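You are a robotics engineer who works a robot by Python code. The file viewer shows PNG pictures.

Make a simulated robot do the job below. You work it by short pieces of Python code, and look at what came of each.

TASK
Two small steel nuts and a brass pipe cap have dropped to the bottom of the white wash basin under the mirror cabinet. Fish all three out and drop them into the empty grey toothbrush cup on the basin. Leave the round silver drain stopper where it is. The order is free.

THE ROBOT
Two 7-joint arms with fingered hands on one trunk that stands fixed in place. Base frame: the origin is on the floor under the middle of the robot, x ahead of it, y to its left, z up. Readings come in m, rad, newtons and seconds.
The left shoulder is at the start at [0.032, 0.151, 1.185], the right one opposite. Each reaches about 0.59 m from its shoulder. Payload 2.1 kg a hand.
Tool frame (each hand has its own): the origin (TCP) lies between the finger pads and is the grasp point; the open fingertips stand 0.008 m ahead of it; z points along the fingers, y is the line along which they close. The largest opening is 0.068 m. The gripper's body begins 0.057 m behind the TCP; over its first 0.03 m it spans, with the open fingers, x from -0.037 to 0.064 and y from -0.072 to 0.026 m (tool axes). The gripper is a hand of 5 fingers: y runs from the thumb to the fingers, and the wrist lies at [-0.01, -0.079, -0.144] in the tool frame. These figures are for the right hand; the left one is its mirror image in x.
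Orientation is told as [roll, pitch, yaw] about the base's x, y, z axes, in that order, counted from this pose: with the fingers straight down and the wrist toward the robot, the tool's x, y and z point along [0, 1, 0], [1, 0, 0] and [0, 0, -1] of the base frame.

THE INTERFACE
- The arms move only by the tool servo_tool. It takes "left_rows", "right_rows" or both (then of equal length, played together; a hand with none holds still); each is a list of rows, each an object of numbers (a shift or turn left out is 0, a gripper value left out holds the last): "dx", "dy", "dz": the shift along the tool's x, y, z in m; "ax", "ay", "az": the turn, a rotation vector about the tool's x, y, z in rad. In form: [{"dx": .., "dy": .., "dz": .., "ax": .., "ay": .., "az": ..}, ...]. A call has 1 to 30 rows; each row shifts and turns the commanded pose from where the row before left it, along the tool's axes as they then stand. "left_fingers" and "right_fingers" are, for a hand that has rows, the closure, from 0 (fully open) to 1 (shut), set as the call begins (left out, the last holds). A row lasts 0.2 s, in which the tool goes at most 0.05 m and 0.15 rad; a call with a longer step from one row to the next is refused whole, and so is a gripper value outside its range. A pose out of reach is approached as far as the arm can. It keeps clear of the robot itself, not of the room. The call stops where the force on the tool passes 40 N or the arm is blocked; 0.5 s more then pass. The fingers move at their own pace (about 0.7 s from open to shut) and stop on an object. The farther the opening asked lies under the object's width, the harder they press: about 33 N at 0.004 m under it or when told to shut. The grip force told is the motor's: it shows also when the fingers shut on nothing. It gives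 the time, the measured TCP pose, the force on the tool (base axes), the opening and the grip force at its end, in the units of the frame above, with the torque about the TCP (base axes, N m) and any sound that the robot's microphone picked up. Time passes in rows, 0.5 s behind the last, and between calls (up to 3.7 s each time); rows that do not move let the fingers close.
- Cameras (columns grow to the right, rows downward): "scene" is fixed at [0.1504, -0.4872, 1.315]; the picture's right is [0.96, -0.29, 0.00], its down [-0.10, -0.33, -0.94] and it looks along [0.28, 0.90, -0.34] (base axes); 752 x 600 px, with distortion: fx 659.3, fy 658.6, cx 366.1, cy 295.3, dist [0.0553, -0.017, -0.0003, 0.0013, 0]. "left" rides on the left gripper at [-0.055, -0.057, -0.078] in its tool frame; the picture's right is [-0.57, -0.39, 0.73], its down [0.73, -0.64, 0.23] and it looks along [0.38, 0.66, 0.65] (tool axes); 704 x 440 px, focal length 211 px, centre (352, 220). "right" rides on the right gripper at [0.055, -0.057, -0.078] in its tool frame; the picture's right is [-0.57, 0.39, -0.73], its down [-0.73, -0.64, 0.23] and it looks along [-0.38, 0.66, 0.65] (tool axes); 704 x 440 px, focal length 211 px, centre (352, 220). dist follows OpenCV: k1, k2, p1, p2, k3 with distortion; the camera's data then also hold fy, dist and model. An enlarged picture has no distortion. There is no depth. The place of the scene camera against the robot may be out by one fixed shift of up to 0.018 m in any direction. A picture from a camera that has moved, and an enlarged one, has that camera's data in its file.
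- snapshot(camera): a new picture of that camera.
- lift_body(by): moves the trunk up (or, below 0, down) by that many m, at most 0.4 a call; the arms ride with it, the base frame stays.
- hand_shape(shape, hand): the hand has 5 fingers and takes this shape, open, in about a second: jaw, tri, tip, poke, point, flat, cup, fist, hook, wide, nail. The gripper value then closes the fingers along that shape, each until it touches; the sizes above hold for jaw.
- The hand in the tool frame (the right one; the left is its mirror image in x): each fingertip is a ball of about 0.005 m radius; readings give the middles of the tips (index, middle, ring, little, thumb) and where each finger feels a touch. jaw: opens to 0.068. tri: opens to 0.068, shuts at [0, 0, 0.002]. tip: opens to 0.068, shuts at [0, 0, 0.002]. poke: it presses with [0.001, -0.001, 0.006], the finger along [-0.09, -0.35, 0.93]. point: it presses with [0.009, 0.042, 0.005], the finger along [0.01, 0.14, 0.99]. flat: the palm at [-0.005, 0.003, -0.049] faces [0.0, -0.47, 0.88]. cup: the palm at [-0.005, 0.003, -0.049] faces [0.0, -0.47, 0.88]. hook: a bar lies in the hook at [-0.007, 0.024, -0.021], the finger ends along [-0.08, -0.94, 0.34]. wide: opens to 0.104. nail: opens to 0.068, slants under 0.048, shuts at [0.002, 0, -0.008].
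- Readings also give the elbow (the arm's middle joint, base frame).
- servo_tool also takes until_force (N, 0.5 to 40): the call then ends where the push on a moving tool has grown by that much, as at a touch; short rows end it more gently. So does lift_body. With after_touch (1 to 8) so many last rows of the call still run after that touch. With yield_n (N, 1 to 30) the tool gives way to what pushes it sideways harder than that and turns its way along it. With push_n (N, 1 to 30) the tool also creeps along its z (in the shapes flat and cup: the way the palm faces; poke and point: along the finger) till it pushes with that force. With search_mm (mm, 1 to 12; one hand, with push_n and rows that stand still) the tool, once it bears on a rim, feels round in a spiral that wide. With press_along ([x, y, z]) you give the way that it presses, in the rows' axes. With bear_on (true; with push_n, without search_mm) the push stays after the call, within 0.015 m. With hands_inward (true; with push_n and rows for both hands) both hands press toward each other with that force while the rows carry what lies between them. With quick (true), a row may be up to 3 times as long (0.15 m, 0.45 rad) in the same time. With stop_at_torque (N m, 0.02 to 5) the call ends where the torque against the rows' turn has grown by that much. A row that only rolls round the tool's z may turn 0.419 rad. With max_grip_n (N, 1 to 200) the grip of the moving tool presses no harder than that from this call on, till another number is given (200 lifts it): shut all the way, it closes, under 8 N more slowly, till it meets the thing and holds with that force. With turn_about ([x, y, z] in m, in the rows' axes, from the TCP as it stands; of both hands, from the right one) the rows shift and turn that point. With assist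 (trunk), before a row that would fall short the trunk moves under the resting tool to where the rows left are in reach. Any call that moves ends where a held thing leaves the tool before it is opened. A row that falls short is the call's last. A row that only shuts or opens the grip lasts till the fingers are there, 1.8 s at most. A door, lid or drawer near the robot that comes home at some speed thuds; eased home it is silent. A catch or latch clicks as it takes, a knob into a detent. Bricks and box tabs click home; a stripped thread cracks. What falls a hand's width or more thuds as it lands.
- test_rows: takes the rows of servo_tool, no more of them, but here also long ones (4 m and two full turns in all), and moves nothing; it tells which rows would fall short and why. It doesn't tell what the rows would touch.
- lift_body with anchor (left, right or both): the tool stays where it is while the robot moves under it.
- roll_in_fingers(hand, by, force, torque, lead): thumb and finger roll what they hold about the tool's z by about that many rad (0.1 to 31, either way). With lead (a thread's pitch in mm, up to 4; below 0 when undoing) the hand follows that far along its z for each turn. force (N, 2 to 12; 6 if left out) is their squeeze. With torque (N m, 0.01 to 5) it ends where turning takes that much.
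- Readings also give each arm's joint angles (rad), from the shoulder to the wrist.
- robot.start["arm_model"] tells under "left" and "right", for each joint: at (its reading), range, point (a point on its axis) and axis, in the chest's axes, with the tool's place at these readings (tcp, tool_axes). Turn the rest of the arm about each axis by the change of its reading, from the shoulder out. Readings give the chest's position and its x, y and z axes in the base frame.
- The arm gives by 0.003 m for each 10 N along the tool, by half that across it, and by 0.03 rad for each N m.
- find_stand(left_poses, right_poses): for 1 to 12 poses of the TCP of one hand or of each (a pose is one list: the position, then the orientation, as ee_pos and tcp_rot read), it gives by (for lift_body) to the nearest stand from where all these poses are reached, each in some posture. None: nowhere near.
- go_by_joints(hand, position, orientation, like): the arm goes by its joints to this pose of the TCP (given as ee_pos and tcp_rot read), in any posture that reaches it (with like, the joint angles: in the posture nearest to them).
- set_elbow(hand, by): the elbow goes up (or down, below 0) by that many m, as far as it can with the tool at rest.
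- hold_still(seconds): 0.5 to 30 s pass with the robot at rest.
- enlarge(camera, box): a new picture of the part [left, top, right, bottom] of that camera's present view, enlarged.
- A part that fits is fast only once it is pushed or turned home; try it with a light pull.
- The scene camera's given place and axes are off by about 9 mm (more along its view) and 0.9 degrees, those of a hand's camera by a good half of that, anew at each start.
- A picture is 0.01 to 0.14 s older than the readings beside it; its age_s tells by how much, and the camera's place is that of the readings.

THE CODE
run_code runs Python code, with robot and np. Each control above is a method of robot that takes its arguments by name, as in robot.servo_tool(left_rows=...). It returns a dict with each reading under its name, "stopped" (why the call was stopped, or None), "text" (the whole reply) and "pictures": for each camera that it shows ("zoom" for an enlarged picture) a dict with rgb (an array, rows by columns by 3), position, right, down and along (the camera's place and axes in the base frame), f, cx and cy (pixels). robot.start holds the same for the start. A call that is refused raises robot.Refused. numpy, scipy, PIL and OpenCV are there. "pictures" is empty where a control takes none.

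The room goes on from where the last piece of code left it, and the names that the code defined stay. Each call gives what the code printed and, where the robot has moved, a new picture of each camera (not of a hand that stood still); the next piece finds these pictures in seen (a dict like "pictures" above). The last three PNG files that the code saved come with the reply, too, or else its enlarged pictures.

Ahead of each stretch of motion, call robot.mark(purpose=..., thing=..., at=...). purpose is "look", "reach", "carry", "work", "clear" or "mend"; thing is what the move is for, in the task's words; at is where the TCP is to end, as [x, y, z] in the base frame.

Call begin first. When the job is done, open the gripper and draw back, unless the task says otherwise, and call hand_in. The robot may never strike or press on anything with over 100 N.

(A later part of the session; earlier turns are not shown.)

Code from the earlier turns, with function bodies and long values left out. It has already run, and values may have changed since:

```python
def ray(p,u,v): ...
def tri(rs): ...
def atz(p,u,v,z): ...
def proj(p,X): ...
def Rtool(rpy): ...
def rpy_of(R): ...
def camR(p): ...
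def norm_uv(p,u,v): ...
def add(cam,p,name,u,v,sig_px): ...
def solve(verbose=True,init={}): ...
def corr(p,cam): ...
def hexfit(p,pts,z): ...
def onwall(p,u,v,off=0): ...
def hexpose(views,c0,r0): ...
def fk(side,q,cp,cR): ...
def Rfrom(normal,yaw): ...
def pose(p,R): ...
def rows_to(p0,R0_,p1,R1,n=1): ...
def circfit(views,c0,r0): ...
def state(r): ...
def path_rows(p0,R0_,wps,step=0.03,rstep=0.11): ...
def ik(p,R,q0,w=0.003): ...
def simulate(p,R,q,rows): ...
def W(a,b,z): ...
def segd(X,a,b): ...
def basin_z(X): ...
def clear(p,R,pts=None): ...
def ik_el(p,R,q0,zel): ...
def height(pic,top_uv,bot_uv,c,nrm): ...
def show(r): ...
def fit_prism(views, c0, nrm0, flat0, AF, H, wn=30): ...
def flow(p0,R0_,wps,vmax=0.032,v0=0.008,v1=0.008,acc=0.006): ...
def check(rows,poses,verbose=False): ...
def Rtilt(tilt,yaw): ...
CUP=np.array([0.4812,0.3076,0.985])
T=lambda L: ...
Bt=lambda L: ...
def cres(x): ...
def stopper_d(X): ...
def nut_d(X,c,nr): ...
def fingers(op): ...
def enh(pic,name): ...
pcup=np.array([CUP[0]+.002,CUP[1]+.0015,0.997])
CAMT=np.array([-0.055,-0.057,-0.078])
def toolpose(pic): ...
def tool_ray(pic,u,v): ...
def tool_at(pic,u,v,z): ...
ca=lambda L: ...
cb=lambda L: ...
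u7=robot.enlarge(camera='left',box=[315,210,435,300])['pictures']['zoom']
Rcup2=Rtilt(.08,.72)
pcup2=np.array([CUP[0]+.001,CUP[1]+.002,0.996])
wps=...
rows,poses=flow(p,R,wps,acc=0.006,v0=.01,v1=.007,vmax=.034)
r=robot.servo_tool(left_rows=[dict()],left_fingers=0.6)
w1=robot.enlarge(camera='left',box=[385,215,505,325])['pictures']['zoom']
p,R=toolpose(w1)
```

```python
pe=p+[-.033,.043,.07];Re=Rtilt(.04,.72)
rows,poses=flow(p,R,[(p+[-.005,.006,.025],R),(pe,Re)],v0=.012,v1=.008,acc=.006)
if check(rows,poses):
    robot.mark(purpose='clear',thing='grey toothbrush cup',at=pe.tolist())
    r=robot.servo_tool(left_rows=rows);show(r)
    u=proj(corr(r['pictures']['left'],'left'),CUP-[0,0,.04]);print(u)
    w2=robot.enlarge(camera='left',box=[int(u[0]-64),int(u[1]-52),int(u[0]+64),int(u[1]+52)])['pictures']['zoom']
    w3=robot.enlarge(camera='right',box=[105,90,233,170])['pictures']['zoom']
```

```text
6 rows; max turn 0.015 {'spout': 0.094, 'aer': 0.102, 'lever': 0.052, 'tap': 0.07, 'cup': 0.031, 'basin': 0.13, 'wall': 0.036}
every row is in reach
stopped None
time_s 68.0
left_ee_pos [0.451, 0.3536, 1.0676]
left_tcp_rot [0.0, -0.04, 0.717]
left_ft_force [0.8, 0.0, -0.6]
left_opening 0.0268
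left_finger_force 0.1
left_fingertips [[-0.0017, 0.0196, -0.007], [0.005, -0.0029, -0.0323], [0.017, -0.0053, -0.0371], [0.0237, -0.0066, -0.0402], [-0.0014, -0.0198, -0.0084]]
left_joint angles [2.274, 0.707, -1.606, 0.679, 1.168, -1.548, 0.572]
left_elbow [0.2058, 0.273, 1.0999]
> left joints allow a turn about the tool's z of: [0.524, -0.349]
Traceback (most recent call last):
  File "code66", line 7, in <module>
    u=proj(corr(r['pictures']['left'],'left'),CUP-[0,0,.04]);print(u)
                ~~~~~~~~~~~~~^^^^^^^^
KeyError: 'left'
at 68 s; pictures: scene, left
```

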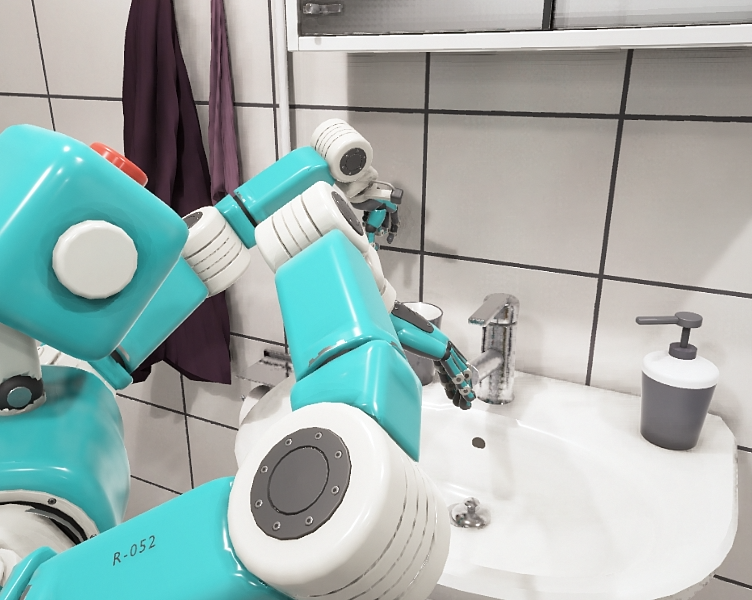

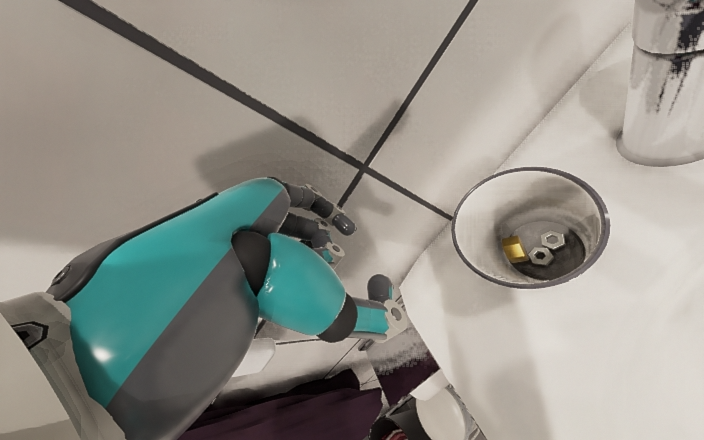

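```python
w2=robot.enlarge(camera='left',box=[450,165,620,295])['pictures']['zoom']
p,R=toolpose(w2)
pe=np.array([0.36,0.315,1.07]);Re=Rtilt(.04,.45)
rows,poses=flow(p,R,[(pe,Re)],v0=.014,v1=.008,acc=.008)
if check(rows,poses):
    robot.mark(purpose='clear',thing='grey toothbrush cup',at=pe.tolist())
    r=robot.servo_tool(left_rows=rows,left_fingers=0.0);show(r)
w3=robot.enlarge(camera='right',box=[105,90,233,170])['pictures']['zoom']
w4=robot.enlarge(camera='scene',box=[390,470,515,570])['pictures']['zoom']
```

```text
6 rows; max turn 0.07 {'spout': 0.174, 'aer': 0.181, 'lever': 0.134, 'tap': 0.145, 'cup': 0.09, 'basin': 0.189, 'wall': 0.047}
every row is in reach
stopped None
time_s 69.4
left_ee_pos [0.3593, 0.3146, 1.0699]
left_tcp_rot [-0.003, -0.042, 0.454]
left_ft_force [-0.8, -0.2, 0.0]
left_opening 0.0675
left_finger_force 0.1
left_fingertips [[-0.0001, 0.0383, 0.0003], [0.005, -0.0029, -0.0323], [0.017, -0.0053, -0.0371], [0.0237, -0.0066, -0.0402], [0.0001, -0.0396, 0.0004]]
left_joint angles [2.428, 1.168, -1.545, 1.573, 1.34, -1.777, 0.73]
left_elbow [0.1342, 0.3403, 1.0791]
> left joints allow a turn about the tool's z of: [1.571, -1.396]
at 69 s; pictures: scene, left, 258_zoom.png, 261_zoom.png, 262_zoom.png
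```

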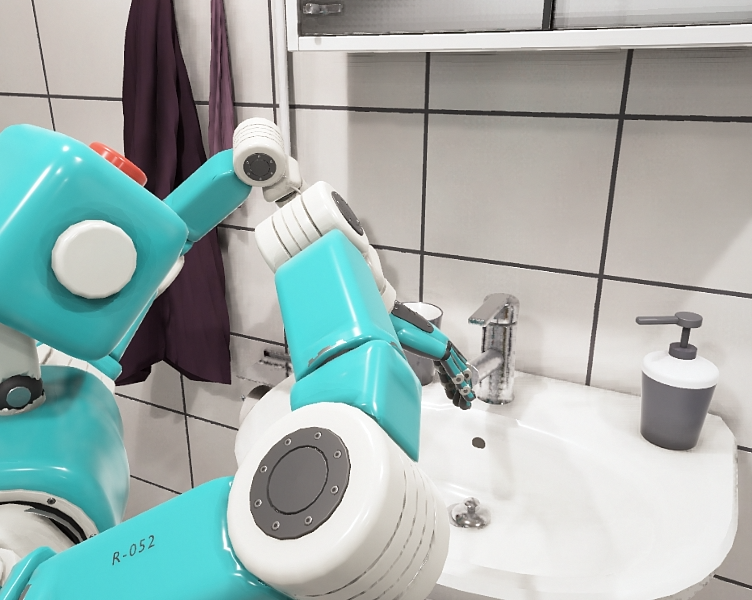

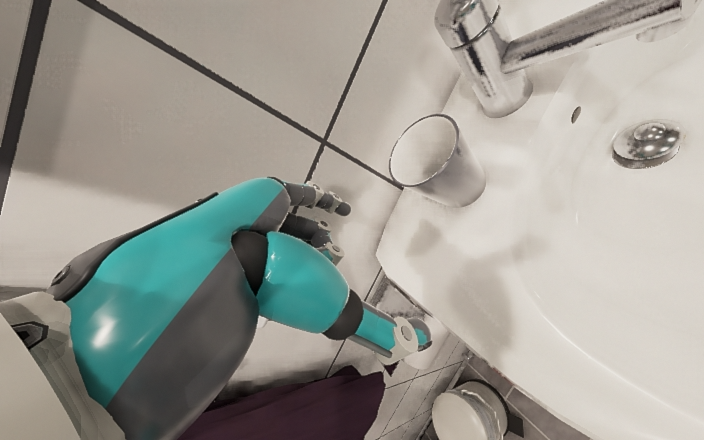

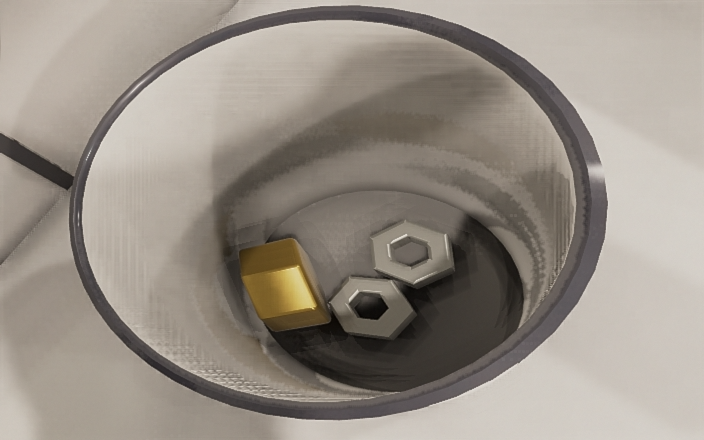

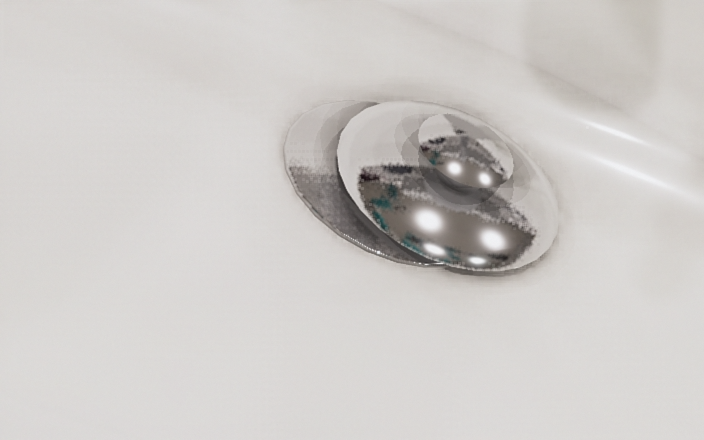

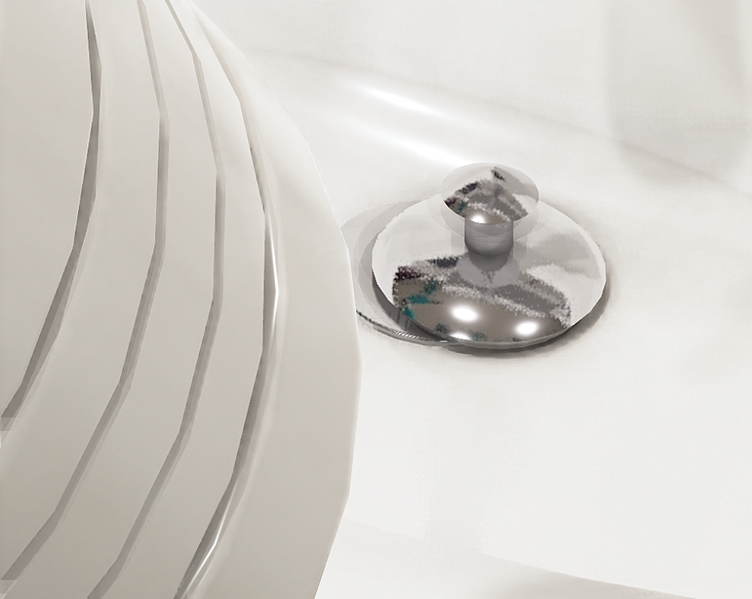

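Request:
hand_in()

```text
Handed in.
```

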